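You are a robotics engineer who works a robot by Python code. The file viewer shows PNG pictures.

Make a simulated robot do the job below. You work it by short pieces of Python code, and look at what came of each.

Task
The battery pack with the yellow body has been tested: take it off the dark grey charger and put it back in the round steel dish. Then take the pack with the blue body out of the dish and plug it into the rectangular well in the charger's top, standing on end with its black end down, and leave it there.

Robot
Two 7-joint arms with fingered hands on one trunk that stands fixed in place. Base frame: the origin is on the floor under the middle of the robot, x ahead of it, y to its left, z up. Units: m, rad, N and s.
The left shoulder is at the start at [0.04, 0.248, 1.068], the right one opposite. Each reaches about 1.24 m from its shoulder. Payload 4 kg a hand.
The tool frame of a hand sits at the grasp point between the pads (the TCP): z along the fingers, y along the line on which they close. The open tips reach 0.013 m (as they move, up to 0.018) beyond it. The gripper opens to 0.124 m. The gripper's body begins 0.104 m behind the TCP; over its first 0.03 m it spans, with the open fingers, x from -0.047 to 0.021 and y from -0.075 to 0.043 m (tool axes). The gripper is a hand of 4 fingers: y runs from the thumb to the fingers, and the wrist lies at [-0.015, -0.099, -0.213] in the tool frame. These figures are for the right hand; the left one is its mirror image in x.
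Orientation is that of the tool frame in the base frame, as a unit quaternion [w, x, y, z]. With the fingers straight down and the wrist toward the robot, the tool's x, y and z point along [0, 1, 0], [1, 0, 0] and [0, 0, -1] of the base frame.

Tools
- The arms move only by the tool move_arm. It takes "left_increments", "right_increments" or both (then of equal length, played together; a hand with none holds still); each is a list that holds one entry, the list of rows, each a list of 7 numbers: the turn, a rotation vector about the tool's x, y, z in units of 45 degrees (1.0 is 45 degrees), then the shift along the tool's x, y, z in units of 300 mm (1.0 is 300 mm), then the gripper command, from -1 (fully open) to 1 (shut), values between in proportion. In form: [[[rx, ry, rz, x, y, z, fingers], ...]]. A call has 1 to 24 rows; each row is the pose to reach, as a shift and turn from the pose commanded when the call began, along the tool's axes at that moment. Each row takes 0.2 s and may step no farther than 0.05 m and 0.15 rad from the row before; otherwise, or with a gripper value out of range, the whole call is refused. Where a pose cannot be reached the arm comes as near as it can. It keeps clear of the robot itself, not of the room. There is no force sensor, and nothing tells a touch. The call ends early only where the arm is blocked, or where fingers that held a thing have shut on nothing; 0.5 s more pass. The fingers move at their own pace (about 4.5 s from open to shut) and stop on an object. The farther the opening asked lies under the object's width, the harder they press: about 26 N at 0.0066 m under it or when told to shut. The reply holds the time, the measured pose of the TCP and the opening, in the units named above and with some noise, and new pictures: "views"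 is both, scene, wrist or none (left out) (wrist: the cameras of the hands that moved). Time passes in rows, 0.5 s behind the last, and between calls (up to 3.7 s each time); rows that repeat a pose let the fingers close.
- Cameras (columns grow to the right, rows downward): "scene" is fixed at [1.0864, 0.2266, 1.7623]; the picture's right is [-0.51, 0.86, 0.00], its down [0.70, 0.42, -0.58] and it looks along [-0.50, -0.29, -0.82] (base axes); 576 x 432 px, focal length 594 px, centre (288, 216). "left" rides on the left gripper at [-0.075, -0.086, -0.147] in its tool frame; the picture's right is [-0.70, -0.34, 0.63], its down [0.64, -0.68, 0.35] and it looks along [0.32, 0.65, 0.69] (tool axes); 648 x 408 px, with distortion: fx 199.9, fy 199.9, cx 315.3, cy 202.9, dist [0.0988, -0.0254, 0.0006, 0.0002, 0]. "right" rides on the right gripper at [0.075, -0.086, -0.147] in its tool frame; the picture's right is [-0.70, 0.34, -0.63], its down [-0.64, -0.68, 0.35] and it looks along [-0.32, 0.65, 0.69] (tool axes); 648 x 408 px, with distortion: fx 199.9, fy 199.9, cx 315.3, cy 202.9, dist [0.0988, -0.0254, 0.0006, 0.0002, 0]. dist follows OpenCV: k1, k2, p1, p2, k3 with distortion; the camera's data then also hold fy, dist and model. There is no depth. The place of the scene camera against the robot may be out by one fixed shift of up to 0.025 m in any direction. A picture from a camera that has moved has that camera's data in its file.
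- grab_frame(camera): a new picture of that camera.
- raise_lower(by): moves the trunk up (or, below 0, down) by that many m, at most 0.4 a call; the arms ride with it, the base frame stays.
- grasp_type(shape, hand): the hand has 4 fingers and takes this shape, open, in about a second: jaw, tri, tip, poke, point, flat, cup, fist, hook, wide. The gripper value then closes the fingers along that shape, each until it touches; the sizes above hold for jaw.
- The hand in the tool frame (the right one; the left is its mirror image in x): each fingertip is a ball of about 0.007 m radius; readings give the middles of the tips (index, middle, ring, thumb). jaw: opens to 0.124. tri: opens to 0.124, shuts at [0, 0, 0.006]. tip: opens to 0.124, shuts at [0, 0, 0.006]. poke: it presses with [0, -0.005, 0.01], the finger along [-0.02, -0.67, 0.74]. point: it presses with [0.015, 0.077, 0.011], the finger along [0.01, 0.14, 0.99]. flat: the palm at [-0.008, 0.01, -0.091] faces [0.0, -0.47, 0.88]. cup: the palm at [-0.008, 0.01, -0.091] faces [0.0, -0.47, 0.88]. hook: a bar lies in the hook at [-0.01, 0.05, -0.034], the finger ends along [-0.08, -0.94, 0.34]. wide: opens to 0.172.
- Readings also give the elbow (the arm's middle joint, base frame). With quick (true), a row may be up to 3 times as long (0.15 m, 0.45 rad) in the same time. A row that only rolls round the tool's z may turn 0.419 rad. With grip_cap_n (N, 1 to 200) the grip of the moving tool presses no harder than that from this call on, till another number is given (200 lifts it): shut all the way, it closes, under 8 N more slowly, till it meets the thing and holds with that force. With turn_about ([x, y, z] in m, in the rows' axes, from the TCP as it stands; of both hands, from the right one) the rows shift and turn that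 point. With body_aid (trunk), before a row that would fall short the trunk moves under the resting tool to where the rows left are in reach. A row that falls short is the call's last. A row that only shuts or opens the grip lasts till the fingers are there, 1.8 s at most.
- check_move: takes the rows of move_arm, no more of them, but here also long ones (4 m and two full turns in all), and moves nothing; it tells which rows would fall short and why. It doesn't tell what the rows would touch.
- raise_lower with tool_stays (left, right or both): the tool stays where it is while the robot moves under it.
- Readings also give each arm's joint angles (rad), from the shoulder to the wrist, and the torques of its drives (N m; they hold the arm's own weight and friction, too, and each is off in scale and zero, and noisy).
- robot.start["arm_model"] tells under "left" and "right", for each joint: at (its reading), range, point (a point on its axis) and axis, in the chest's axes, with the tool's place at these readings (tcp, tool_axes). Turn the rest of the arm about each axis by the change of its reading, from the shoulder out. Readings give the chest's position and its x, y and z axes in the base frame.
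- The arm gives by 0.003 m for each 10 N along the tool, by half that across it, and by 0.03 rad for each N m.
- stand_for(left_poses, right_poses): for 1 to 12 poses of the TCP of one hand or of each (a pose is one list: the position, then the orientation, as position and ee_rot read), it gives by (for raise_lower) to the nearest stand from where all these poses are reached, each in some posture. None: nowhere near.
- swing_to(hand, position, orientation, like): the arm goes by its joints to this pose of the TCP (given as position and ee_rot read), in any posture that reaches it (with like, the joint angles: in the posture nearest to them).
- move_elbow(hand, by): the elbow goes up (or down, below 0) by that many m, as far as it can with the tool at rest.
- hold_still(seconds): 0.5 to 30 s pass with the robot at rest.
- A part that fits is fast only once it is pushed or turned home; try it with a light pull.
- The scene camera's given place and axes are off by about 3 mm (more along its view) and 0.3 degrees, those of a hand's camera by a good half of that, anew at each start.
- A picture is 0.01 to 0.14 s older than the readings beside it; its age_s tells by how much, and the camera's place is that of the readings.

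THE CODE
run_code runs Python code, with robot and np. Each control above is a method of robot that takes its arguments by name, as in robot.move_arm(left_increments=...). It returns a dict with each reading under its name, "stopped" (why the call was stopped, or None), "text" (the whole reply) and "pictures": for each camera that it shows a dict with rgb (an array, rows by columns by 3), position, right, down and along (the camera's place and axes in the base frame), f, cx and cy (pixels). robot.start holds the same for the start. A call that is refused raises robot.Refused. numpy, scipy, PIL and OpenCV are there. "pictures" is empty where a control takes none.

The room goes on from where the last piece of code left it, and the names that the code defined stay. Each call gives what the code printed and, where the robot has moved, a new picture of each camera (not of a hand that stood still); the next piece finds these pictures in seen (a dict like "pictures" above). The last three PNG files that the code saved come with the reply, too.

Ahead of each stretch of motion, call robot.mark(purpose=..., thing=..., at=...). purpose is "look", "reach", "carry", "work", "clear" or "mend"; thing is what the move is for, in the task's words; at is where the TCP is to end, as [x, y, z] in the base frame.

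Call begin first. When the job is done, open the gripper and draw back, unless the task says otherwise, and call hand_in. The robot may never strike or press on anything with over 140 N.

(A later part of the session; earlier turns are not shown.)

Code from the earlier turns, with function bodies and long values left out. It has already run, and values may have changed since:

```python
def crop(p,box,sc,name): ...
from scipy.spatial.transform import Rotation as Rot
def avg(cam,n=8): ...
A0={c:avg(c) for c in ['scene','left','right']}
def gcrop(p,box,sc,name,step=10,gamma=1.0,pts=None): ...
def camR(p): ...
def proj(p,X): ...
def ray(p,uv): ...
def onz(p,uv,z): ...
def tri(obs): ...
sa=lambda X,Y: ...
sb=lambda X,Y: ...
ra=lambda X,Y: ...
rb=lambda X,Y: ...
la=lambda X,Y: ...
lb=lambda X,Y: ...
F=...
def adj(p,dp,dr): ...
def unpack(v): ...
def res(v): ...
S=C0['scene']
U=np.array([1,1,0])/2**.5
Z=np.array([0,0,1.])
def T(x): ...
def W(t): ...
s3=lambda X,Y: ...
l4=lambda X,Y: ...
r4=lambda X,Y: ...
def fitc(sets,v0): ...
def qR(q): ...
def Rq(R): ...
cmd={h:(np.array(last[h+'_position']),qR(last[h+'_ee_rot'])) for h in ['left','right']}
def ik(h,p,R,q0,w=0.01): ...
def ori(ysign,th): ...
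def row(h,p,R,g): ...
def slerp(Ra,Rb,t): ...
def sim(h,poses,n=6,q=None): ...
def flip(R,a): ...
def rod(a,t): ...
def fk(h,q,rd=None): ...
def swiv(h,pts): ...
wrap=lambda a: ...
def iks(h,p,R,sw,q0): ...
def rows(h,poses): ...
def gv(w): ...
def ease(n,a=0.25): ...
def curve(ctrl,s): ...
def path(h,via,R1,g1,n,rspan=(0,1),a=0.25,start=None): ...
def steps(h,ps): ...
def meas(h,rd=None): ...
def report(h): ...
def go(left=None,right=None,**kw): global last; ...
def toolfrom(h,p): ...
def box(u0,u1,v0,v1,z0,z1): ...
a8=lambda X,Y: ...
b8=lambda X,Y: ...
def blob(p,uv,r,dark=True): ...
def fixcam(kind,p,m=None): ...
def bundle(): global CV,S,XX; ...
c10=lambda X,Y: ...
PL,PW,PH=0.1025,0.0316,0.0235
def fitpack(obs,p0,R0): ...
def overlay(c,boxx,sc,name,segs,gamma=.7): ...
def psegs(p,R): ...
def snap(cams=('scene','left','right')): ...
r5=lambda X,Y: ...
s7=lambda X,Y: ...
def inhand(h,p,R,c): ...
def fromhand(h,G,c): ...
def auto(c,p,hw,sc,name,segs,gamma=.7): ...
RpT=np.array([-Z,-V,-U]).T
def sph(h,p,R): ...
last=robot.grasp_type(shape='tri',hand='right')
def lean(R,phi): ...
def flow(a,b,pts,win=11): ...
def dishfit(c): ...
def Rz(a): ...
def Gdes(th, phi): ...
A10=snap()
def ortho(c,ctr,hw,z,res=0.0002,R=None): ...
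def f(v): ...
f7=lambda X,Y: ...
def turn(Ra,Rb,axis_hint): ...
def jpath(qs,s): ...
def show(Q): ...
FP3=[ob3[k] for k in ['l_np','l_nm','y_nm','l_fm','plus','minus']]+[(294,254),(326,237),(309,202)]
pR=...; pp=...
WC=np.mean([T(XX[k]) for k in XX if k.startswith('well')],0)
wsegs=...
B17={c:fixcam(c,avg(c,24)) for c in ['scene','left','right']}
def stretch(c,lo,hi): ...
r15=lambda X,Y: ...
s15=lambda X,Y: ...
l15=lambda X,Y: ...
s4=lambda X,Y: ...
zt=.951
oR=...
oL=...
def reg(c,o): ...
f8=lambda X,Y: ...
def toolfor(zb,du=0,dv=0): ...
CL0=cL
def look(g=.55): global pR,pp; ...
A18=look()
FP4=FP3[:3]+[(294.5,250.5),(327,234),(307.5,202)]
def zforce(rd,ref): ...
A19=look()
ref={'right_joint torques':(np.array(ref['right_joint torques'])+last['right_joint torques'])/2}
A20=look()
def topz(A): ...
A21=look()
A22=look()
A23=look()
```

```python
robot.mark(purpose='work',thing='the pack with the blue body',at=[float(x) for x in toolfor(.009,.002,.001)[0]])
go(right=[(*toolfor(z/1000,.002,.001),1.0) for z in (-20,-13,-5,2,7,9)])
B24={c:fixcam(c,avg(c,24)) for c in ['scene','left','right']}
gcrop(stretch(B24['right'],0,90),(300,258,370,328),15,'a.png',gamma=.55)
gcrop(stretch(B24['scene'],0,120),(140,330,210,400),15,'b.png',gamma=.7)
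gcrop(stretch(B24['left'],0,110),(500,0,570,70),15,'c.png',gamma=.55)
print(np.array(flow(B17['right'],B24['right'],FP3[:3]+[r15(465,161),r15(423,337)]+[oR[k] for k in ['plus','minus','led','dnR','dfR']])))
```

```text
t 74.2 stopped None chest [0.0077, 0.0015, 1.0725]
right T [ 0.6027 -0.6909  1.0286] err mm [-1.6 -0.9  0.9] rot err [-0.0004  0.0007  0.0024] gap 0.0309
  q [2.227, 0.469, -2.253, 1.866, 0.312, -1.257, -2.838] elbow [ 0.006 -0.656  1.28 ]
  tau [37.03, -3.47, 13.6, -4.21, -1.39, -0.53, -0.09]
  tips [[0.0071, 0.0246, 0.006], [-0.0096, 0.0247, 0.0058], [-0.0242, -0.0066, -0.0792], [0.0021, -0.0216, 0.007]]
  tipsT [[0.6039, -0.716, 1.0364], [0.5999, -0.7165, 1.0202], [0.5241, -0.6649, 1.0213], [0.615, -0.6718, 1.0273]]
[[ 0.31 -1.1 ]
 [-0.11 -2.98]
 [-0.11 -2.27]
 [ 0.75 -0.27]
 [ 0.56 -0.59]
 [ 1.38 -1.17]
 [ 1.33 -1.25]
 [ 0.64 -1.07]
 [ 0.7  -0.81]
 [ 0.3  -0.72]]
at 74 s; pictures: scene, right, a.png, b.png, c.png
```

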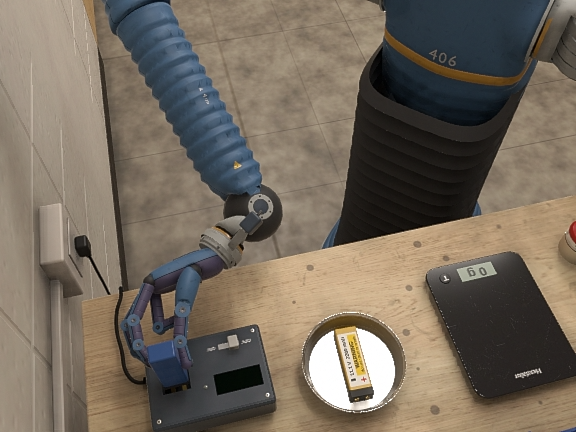

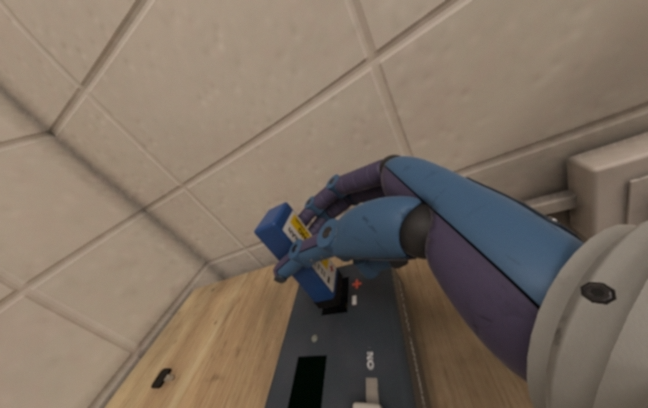

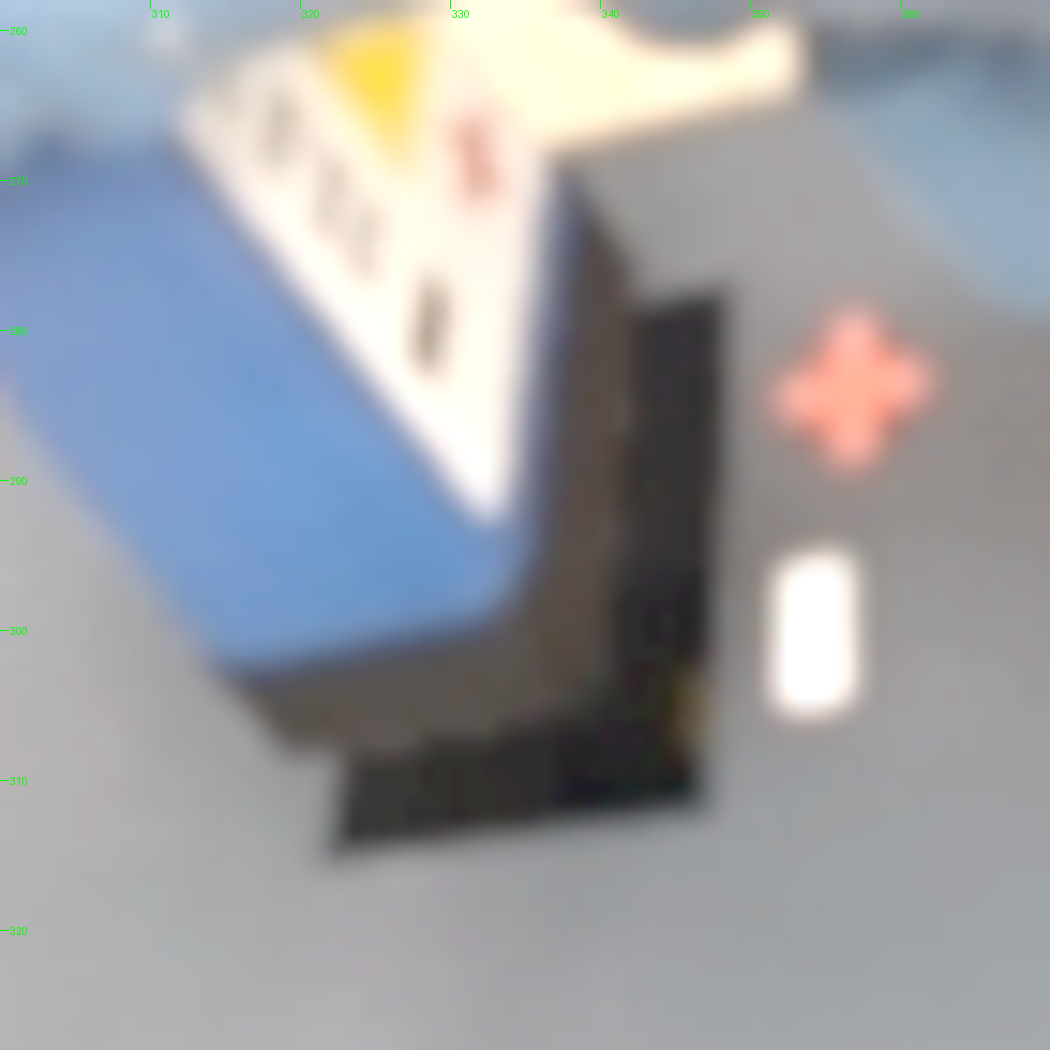

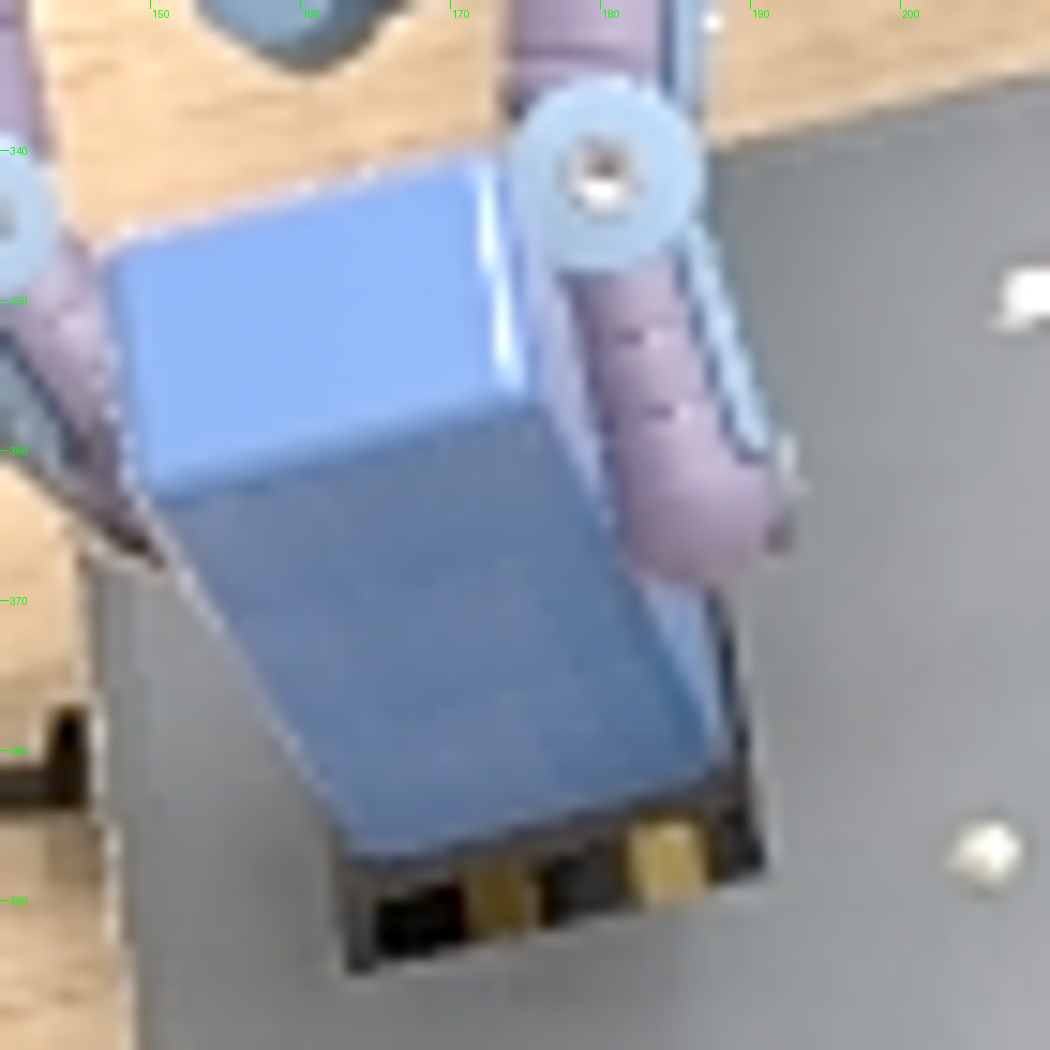

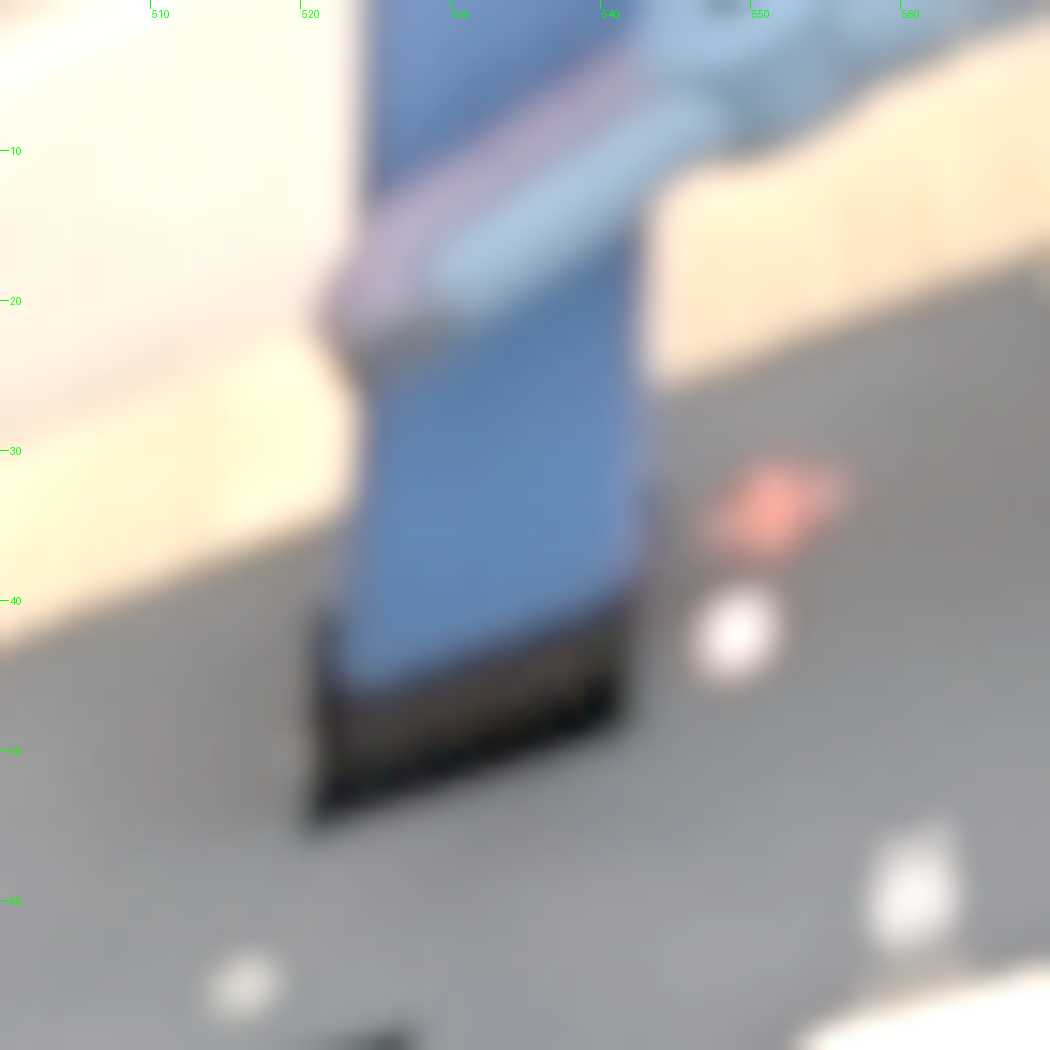

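```python
fl_=np.array(flow(B17['right'],B24['right'],[oR[k] for k in ['plus','minus','led','dnR','dfR']]))
oR2={k:np.array(oR[k])+d for k,d in zip(['plus','minus','led','dnR','dfR'],fl_)}; oR2.update(nR=r15(731,280),nL=r15(711,810),fL=r15(323,861))
cR2=reg(B24['right'],oR2); cL2=reg(B24['left'],{k:np.array(v)+[.1,-.08] for k,v in oL.items()}); cS2=B24['scene']
t0=dict(nmb=f8(130,314),l_nm=f8(328,295),y_nm=f8(386,242),y_np=f8(418,181),plus=r15(465,161),minus=r15(423,337)); fl_=np.array(flow(B17['right'],B24['right'],list(t0.values()))); print(fl_)
t1={k:np.array(v)+d for (k,v),d in zip(t0.items(),fl_)}
o=[(cR2,dict(fmb=r15(290,762),fmt=r15(612,716),fpt=r15(638,265),cmb=r15(218,680),cmt=r15(534,614),**t1)),
(cS2,dict(cmb=s15(713,772),cpb=s15(352,873),npb=s15(142,506),nmb=s15(535,398),npt=s15(98,252),nmt=s15(493,147))),(cL2,dict(cmb=l15(325,712),cmt=l15(640,580)))]
p_,R_=fitpack(o,pp,pR)
print('bottom',(T(p_+R_@[PL/2,0,0])-WC)*1000,'top',(T(p_-R_@[PL/2,0,0])-WC)*1000,'rot',np.degrees(T(Rot.from_matrix(R_@RpT.T).as_rotvec())))
G=inhand('right',p_,R_,cR2); print('tips in pack',[(G[1].T@(t-G[0])).round(4) for t in np.array(last['right_fingertips'])])
overlay(cR2,(235,190,385,340),7,'a.png',psegs(p_,R_)+wsegs,gamma=.5)
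overlay(cS2,(130,315,220,405),11,'b.png',psegs(p_,R_)+wsegs,gamma=.6)
```

```text
[ 0.0002 -0.0005 -0.0015] [-0.0019  0.0004  0.0024] [-0.2 -0.2 -0.2 -0.3  0.4 -1.2  0.3  0.4  0.2  0.6 -0.2  0.3 -0.5  0.3
  0.1  0.1]
[ 0.0007  0.0002 -0.0003] [ 0.0009 -0.0009  0.0011] [ 0.   0.5 -0.   0.4 -0.1 -0.2 -0.2 -0.4  0.4 -0.6 -0.1  0.2  0.1  0.2]
[[ 0.5  -2.68]
 [-0.1  -3.  ]
 [-0.07 -2.3 ]
 [ 0.31 -0.99]
 [ 0.75 -0.27]
 [ 0.56 -0.59]]
rms 0.71
bottom [-0.6498  2.1943  9.7251] top [  1.9646  -1.836  112.1125] rot [2.2639 1.4462 0.8018]
tips in pack [array([-0.0229,  0.0203,  0.0062]), array([-0.0067,  0.0214,  0.0099]), array([-0.0042, -0.0312,  0.085 ]), array([-0.0125, -0.0234, -0.0056])]
at 74 s; pictures: a.png, b.png
```

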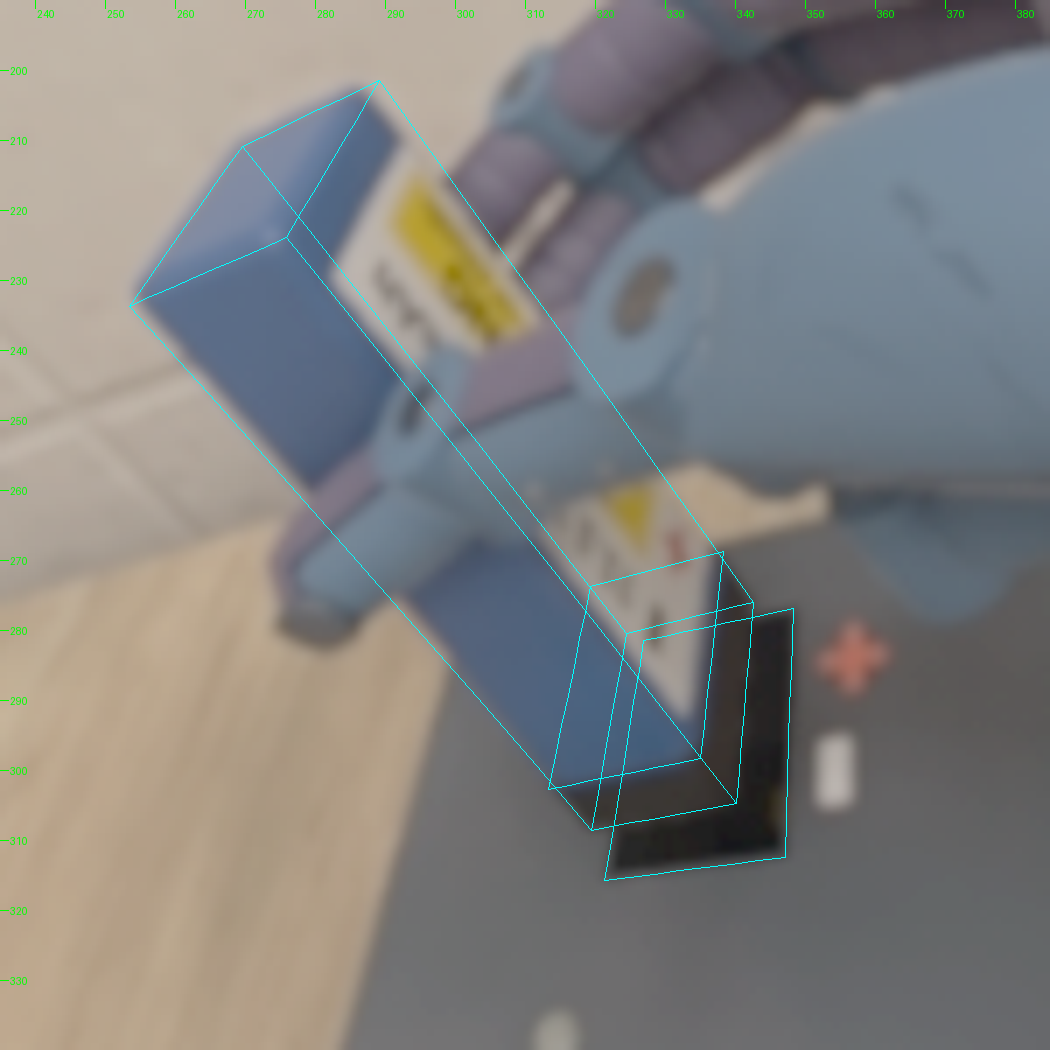

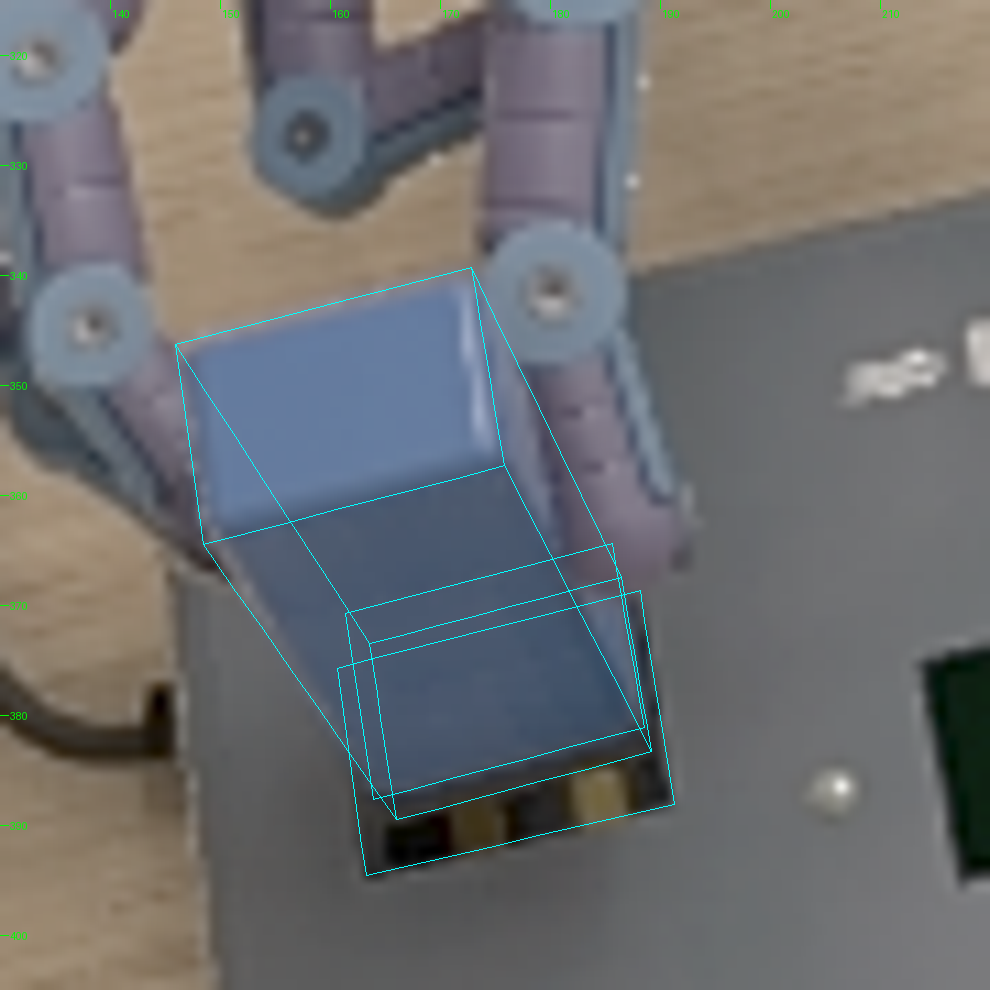

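```python
pc_,Rc_=cmd['right']; Gc=(Rc_.T@(p_-pc_),Rc_.T@R_)
RpT2=Rot.from_rotvec(U*np.radians(.7)).as_matrix()@RpT
def toolfor(zb,du=0,dv=0):
    R=RpT2@Gc[1].T; return W([WC[0]+du+.0002,WC[1]+dv+.0009,WC[2]+zb])-RpT2@[PL/2,0,0]-R@Gc[0],R
def pz(z):
    o=max(0,-30.5-z); return (*toolfor(z/1000,.2*o/1000,.12*o/1000),1.0)
robot.mark(purpose='work',thing='the pack with the blue body',at=[float(x) for x in toolfor(-.030)[0]])
go(right=[pz(z) for z in (7.5,5,2,-2,-7,-13,-19,-24,-27)])
fz=zforce(last,ref); print('force on hand',fz)
if fz[2]<4:
    go(right=[pz(z) for z in (-31,-35,-39,-42,-44)])
    print('force on hand',zforce(last,ref))
A25=look(); print(np.array(flow(B24['right'],A25['right'],FP4)),topz(A25))
```

```text
t 76.3 stopped None chest [0.0079, 0.0015, 1.0724]
right T [ 0.6025 -0.6908  0.9899] err mm [-0.9 -1.4 -0.8] rot err [ 0.0039 -0.0019 -0.0031] gap 0.033
  q [2.166, 0.45, -2.271, 1.861, 0.234, -1.321, -2.777] elbow [ 0.023 -0.657  1.256]
  tau [37.41, -3.38, 14.19, -4.21, -1.45, -0.84, -0.23]
  tips [[0.0071, 0.0246, 0.006], [-0.0096, 0.0247, 0.0058], [-0.0242, -0.0066, -0.0792], [0.001, -0.0215, 0.0089]]
  tipsT [[0.6031, -0.7157, 0.9983], [0.5995, -0.7165, 0.982], [0.5247, -0.6634, 0.9798], [0.6168, -0.6726, 0.9871]]
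force on hand [ 2.4 -1.3 -0.6]
t 77.7 stopped None chest [0.0051, 0.0014, 1.0719]
right T [ 0.6031 -0.6894  0.9845] err mm [-3.1 -1.6 10.8] rot err [-0.0067 -0.0088 -0.0019] gap 0.0339
  q [2.155, 0.438, -2.283, 1.85, 0.216, -1.332, -2.756] elbow [ 0.032 -0.658  1.254]
  tau [17.2, -7.96, 3.52, 1.54, 4.22, 3.23, -1.22]
  tips [[0.0081, 0.026, 0.006], [-0.008, 0.0249, 0.006], [-0.0242, -0.0066, -0.0792], [0.0047, -0.0199, 0.0093]]
  tipsT [[0.6034, -0.7155, 0.9943], [0.6006, -0.7154, 0.9784], [0.5253, -0.6622, 0.9736], [0.6181, -0.6726, 0.9853]]
force on hand [-3.6  0.9 27.6]
predicted bottom [  0.9  -0.9 -31.6]
charger shift px [array([-0.02,  0.28]), array([0.18, 0.17])]
[[-1.36 -3.04]
 [-2.1  -3.28]
 [-1.84 -3.1 ]
 [-1.4  -1.41]
 [-1.39  0.7 ]
 [-0.48 -1.55]] -30.7
at 78 s; pictures: scene, right, a.png, b.png, c.png
```

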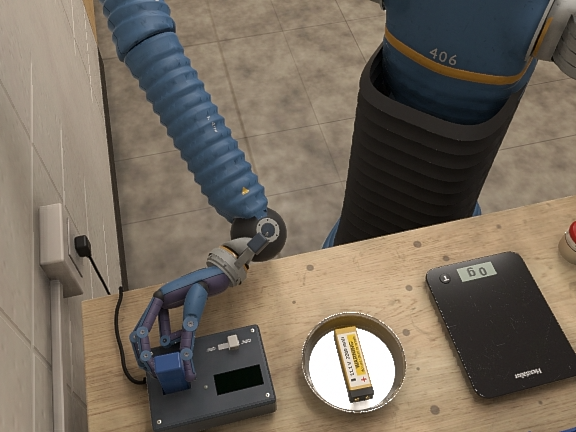

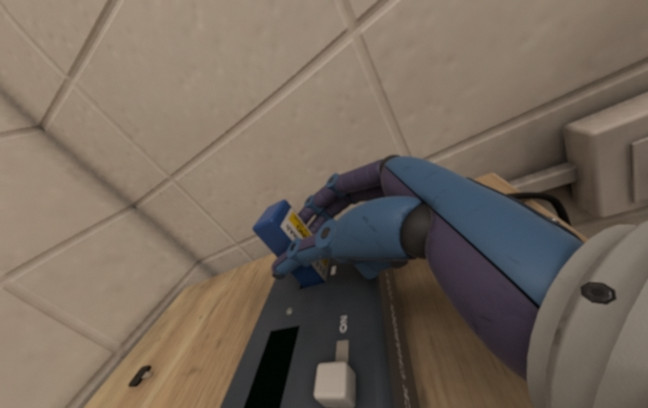

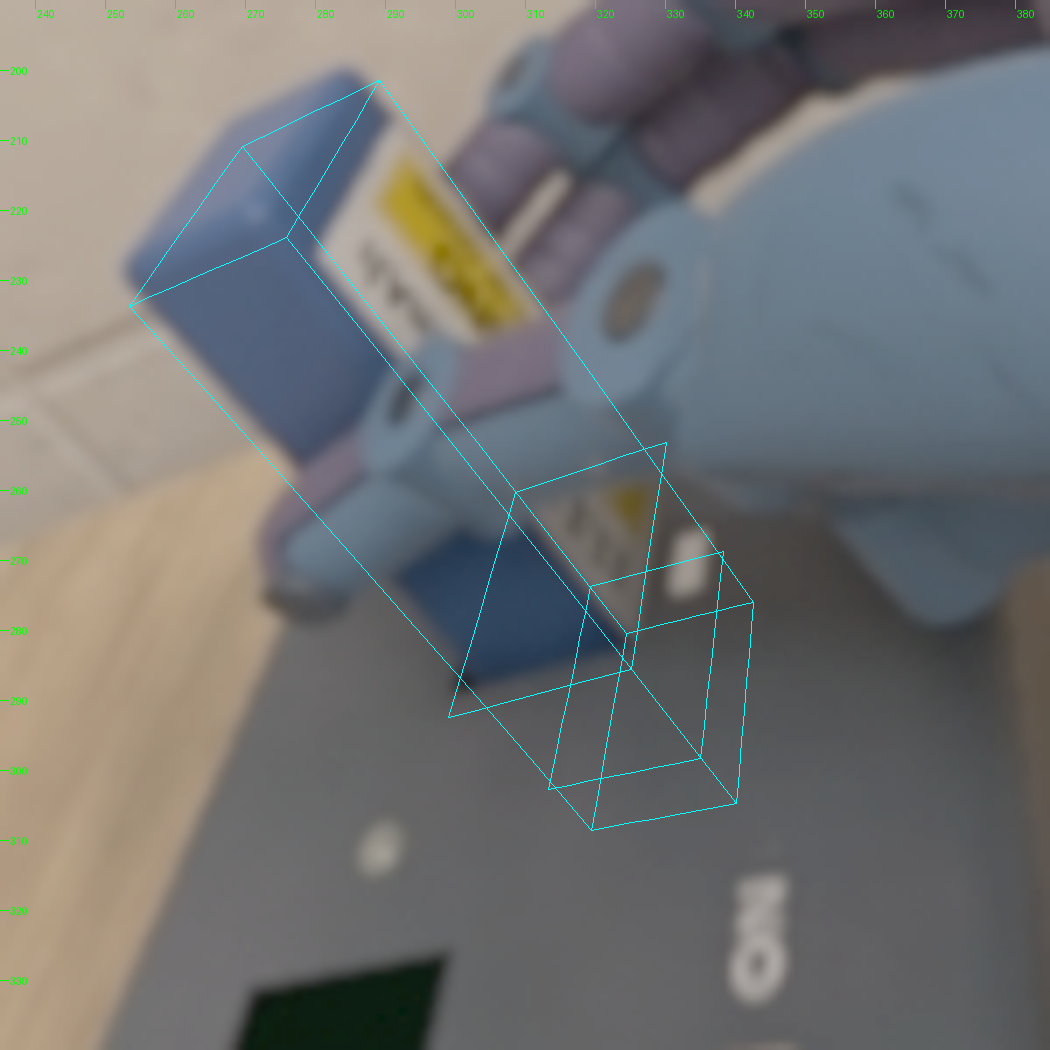

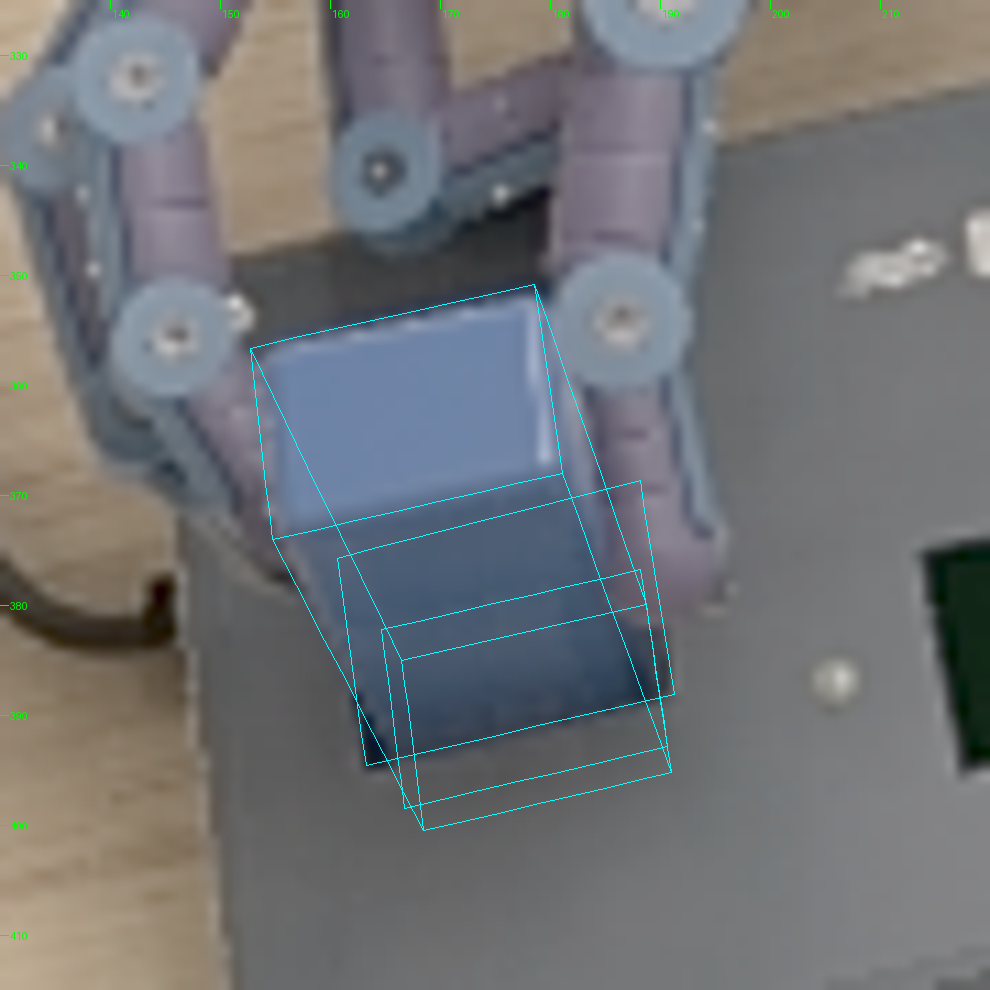

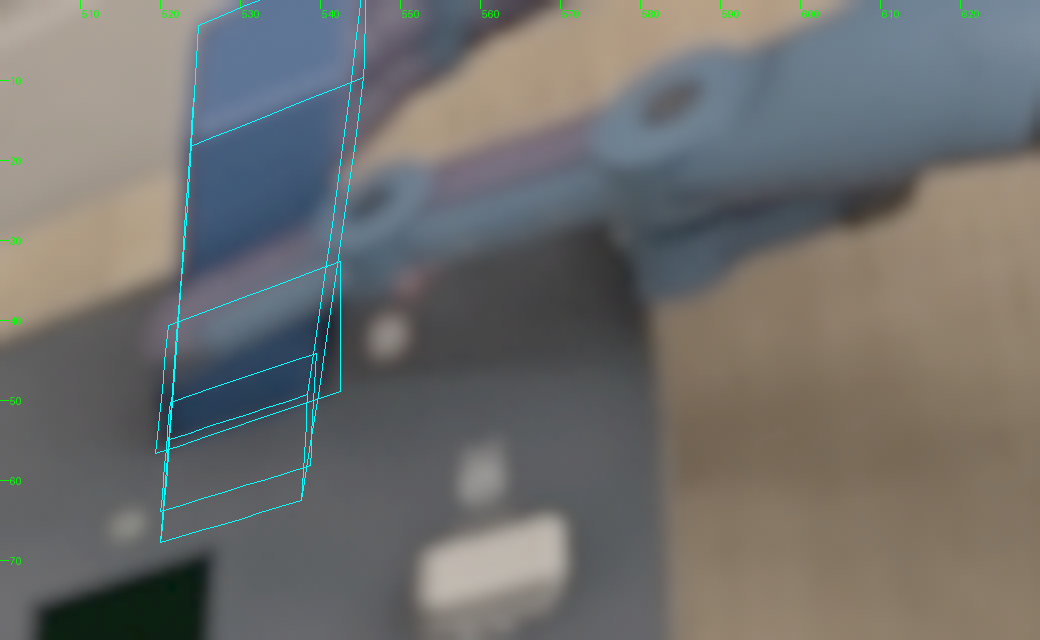

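```python
go(right=[pz(z) for z in (-40,-36,-33,-31,-30)])
print('force on hand',zforce(last,ref))
A26=look(); print(np.array(flow(B24['right'],A26['right'],FP4)),topz(A26))
```

```text
t 78.9 stopped None chest [0.0078, 0.0007, 1.0716]
right T [ 0.6025 -0.6916  0.9883] err mm [-1.  -2.2  0.6] rot err [ 0.0008  0.0016 -0.0039] gap 0.0343
  q [2.169, 0.445, -2.281, 1.857, 0.234, -1.321, -2.77] elbow [ 0.027 -0.658  1.261]
  tau [37.69, -4.55, 14.07, -5.02, -1.23, -0.95, -0.06]
  tips [[0.008, 0.0249, 0.0054], [-0.0094, 0.0256, 0.0066], [-0.0242, -0.0066, -0.0792], [0.0017, -0.0207, 0.0092]]
  tipsT [[0.6026, -0.7165, 0.9978], [0.5999, -0.7184, 0.9806], [0.5247, -0.6642, 0.9784], [0.617, -0.6742, 0.9861]]
force on hand [ 1.6 -0.4 -0.5]
predicted bottom [  0.1  -0.3 -29.2]
charger shift px [array([-0.01,  0.18]), array([0.12, 0.11])]
[[ 0.61 -0.45]
 [ 0.42 -0.24]
 [ 0.69 -0.09]
 [ 0.1   0.8 ]
 [-0.48  2.05]
 [ 0.17 -0.55]] -31.0
at 79 s; pictures: scene, right, a.png, b.png, c.png
```

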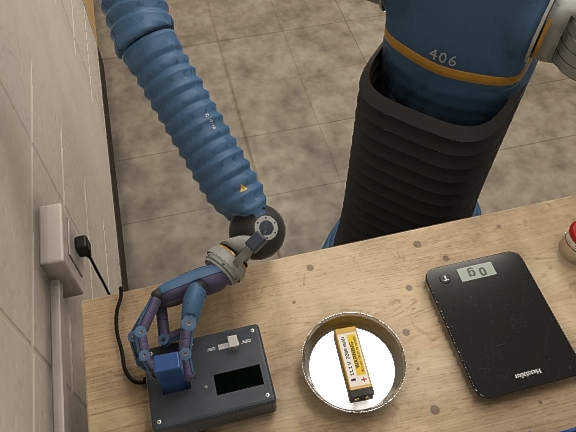

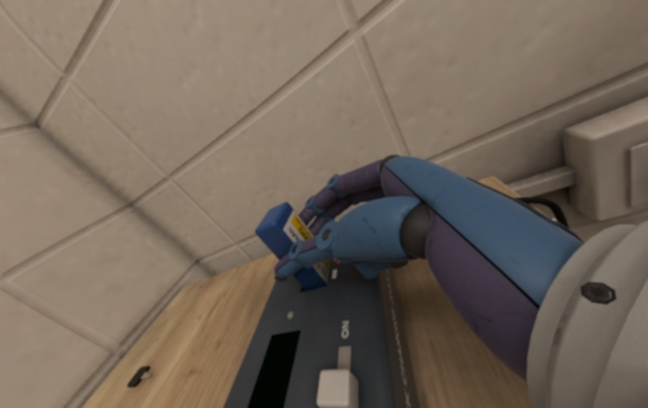

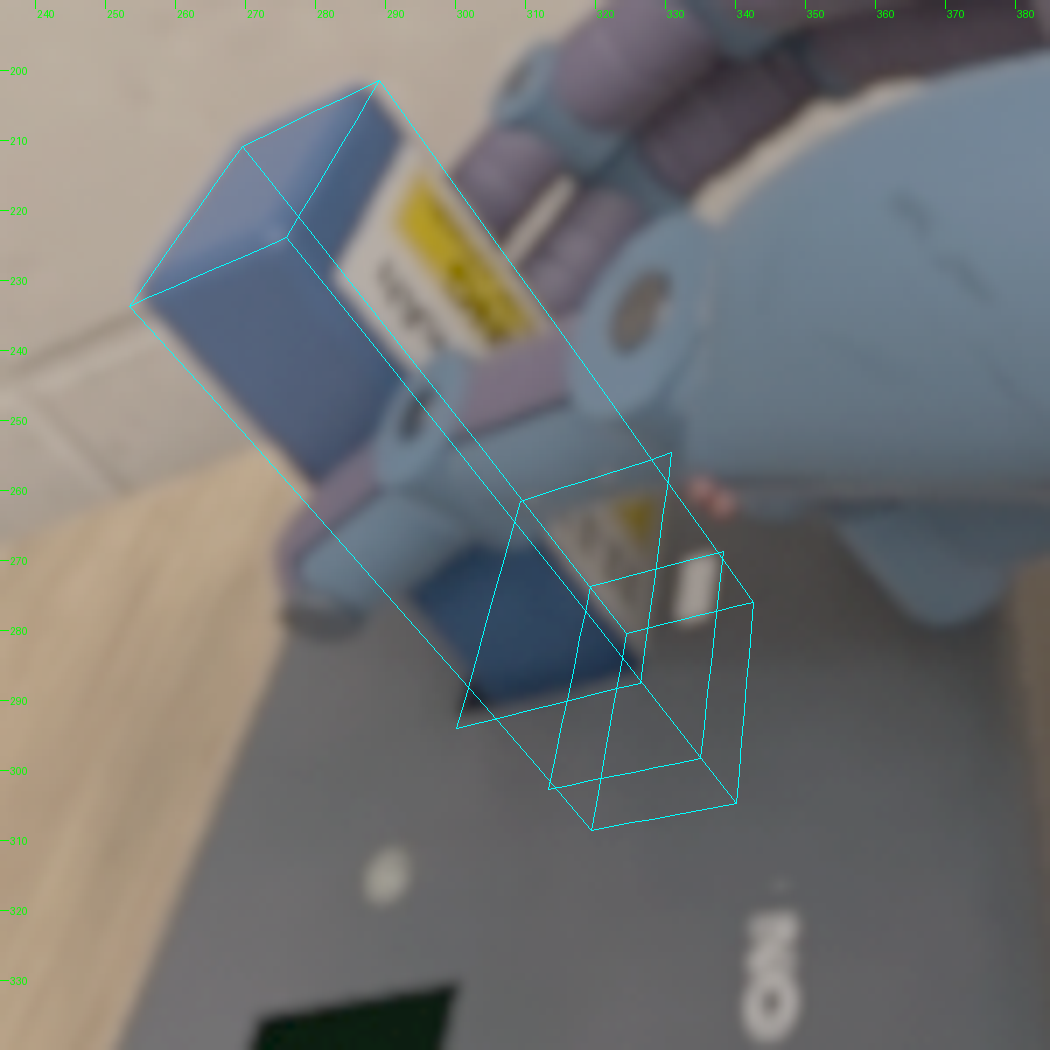

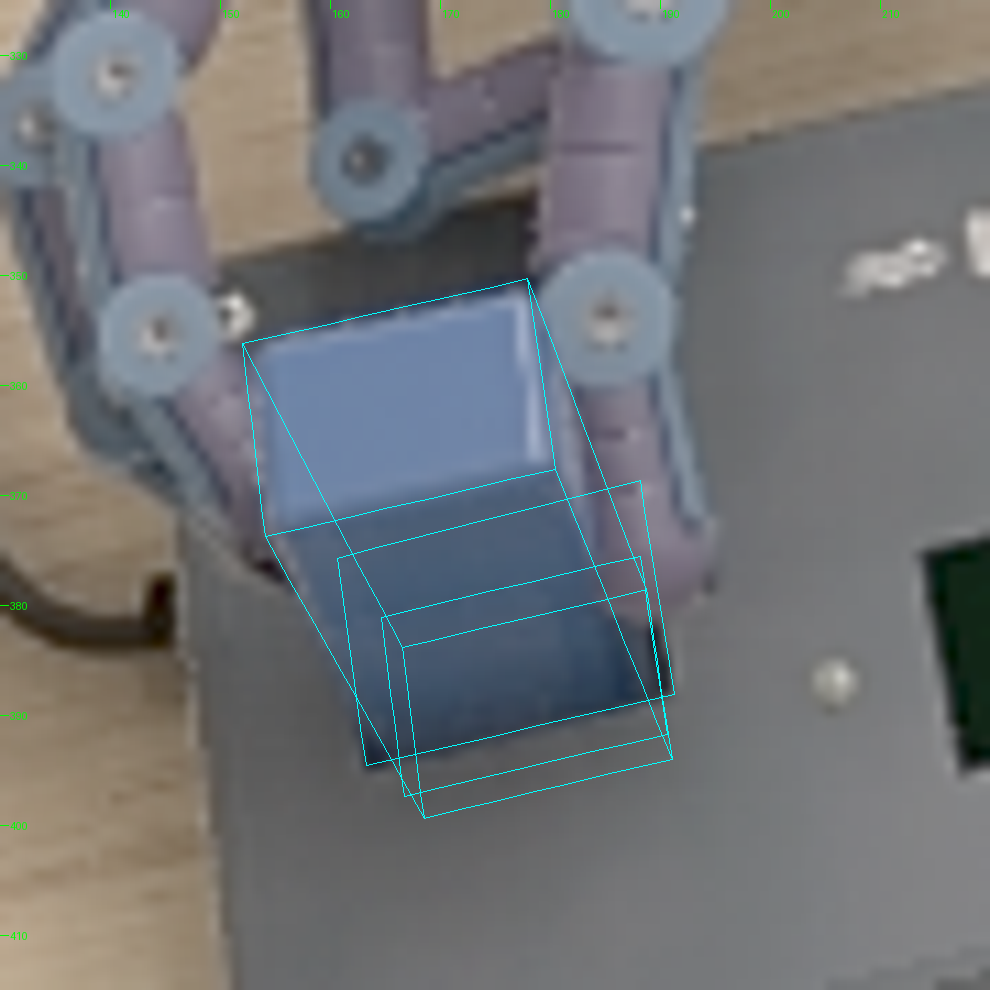

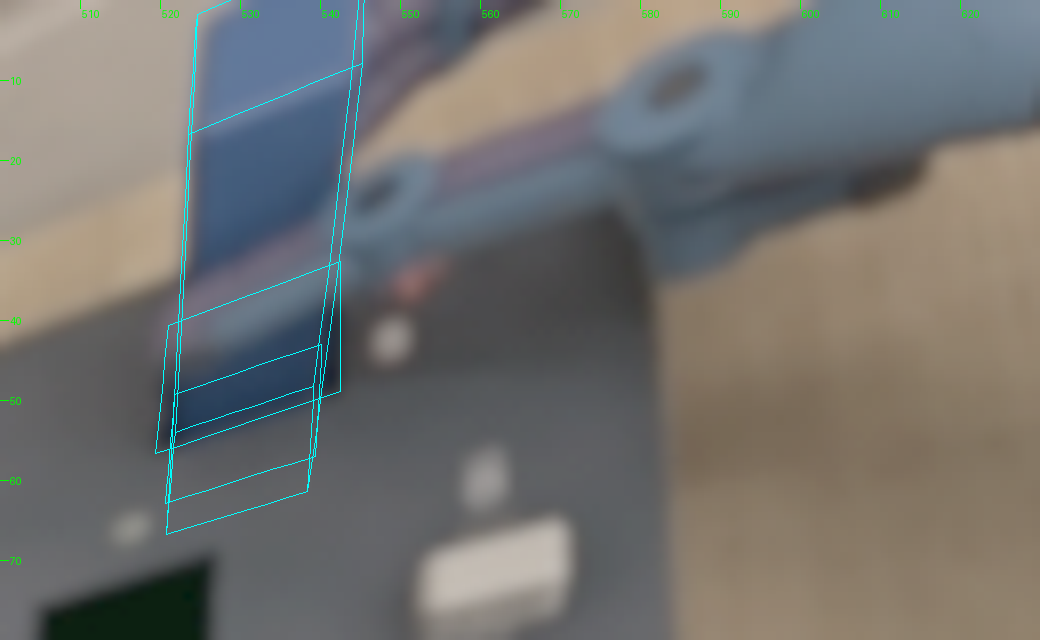

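```python
go(right=[pz(z) for z in (-33,-36,-33)])
print('force on hand',zforce(last,ref))
p0,R0=cmd['right']; pe=W([.46,-.675,1.07])
ps=[(p0,R0,gv(.064))]+path('right',[p0-.06*U+.008*Z,pe],Rz(6)@R0,-1.0,10,rspan=(.4,1),a=.35)
ck=robot.check_move(right_increments=rows('right',ps))['text']; print(ck)
if ck.startswith('every'):
    robot.mark(purpose='clear',thing='the pack with the blue body',at=[float(x) for x in pe])
    go(right=ps)
    A27={c:fixcam(c,avg(c,12)) for c in ['scene','left','right']}; l=dict(CL0); l['rgb']=A27['left']['rgb']
    ph_=W([WC[0],WC[1],WC[2]-.0305+PL/2]); print(topz(A27))
    fr=auto(A27['right'],ph_,60,8,'a.png',[]); overlay(A27['scene'],(130,315,290,432),6,'b.png',psegs(ph_,RpT)); overlay(l,(480,0,620,130),7,'c.png',psegs(ph_,RpT))
    print('charger shift px',[np.round(np.array(blob(A27['scene'],F[k]['scene'],r,False))-blob(A0['scene'],F[k]['scene'],r,False),2) for k,r in [('scr_farL',4),('scr_farR',4),('sw',9)]])
```

```text
t 80.0 stopped None chest [0.0076, 0.0013, 1.0724]
right T [ 0.6006 -0.6907  0.9872] err mm [-3.3 -1.6  2.5] rot err [-0.0034 -0.0008 -0.001 ] gap 0.0339
  q [2.164, 0.443, -2.281, 1.857, 0.227, -1.325, -2.766] elbow [ 0.029 -0.657  1.252]
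  tau [31.33, -5.1, 11.38, -3.34, 0.12, 0.04, -0.46]
  tips [[0.0095, 0.0249, 0.0054], [-0.0082, 0.0242, 0.0058], [-0.0242, -0.0066, -0.0792], [0.0029, -0.0209, 0.0089]]
  tipsT [[0.6011, -0.7156, 0.9982], [0.5981, -0.716, 0.9808], [0.5228, -0.6636, 0.977], [0.6151, -0.673, 0.9862]]
force on hand [0.4 0.  6.9]
every row is in reach
right fingertips at the last pose, as now bent (base frame): [[0.822, -0.168, 1.081], [0.82, -0.171, 1.064], [0.732, -0.197, 1.061], [0.797, -0.131, 1.069]]
t 84.3 stopped None chest [0.0062, 0.0014, 1.0721]
right T [ 0.4581 -0.6761  1.0696] err mm [-1.9 -1.1 -0.4] rot err [-0.0039  0.0003 -0.0019] gap 0.1236
  q [2.396, 0.744, -2.34, 2.182, 0.18, -1.227, -2.857] elbow [-0.148 -0.67   1.302]
  tau [27.97, -11.18, 12.24, -4.4, -0.9, -0.58, -0.11]
  tips [[0.0096, 0.0693, 0.0055], [-0.0086, 0.0692, 0.0052], [-0.0247, -0.0106, -0.0671], [0.0003, -0.0687, 0.0015]]
  tipsT [[0.454, -0.7443, 1.0856], [0.4502, -0.7456, 1.0678], [0.39, -0.6555, 1.0564], [0.4707, -0.609, 1.0621]]
-30.9
a.png (204, 246, 324, 366) 8
charger shift px [array([-0.02,  0.19]), array([0.09, 0.11]), array([-0.04,  0.06])]
at 84 s; pictures: scene, right, a.png, b.png, c.png
```

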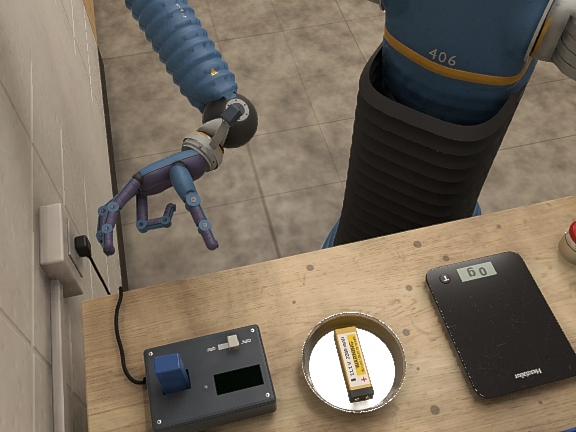

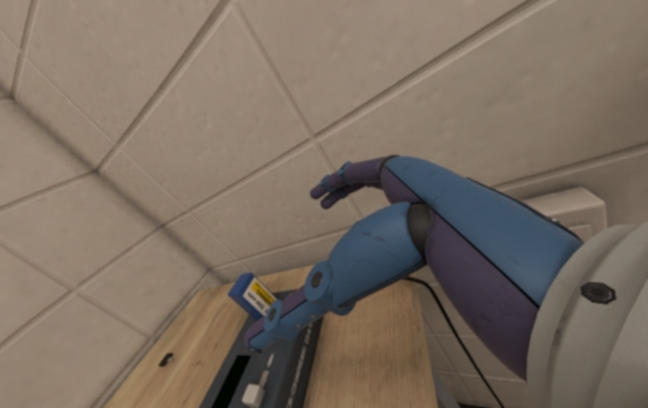

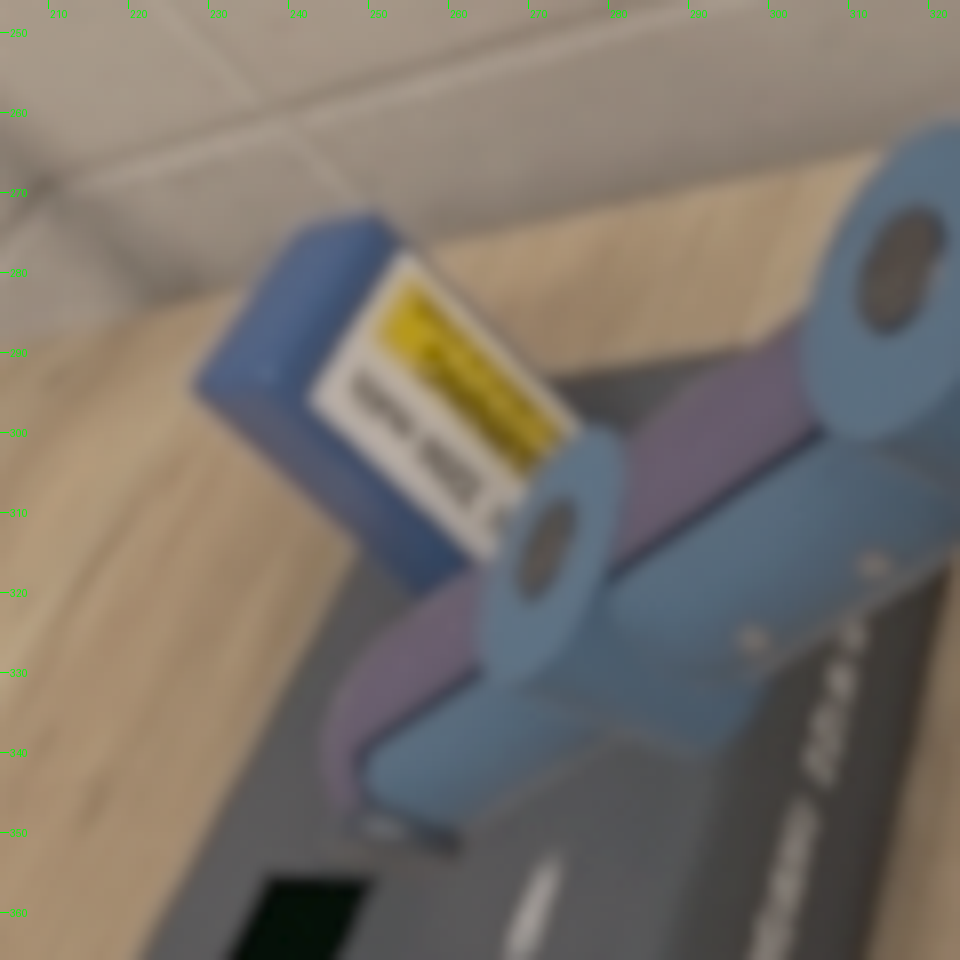

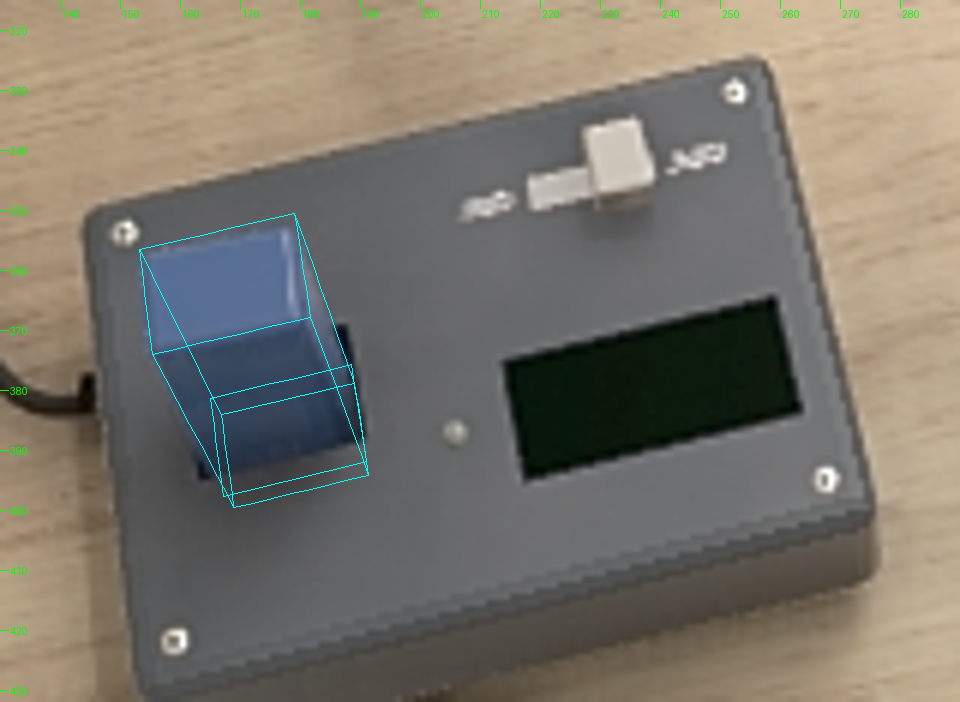

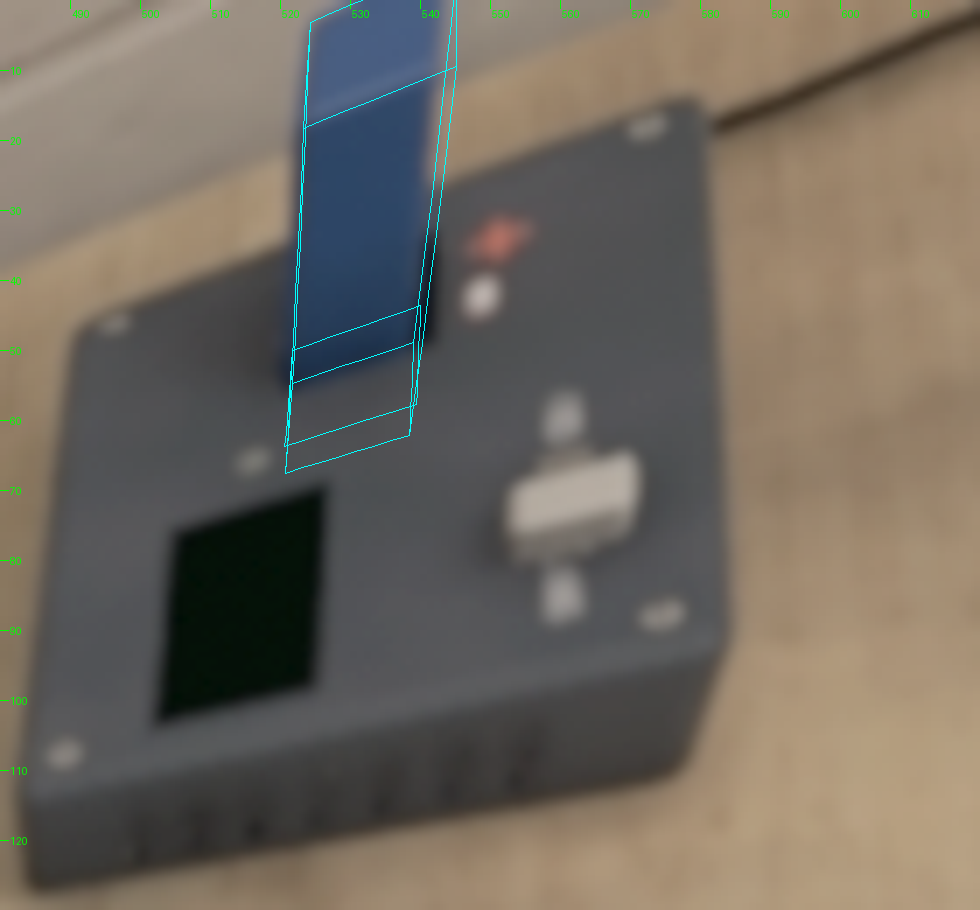

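Request:
hand_in()

```text
Handed in.
```

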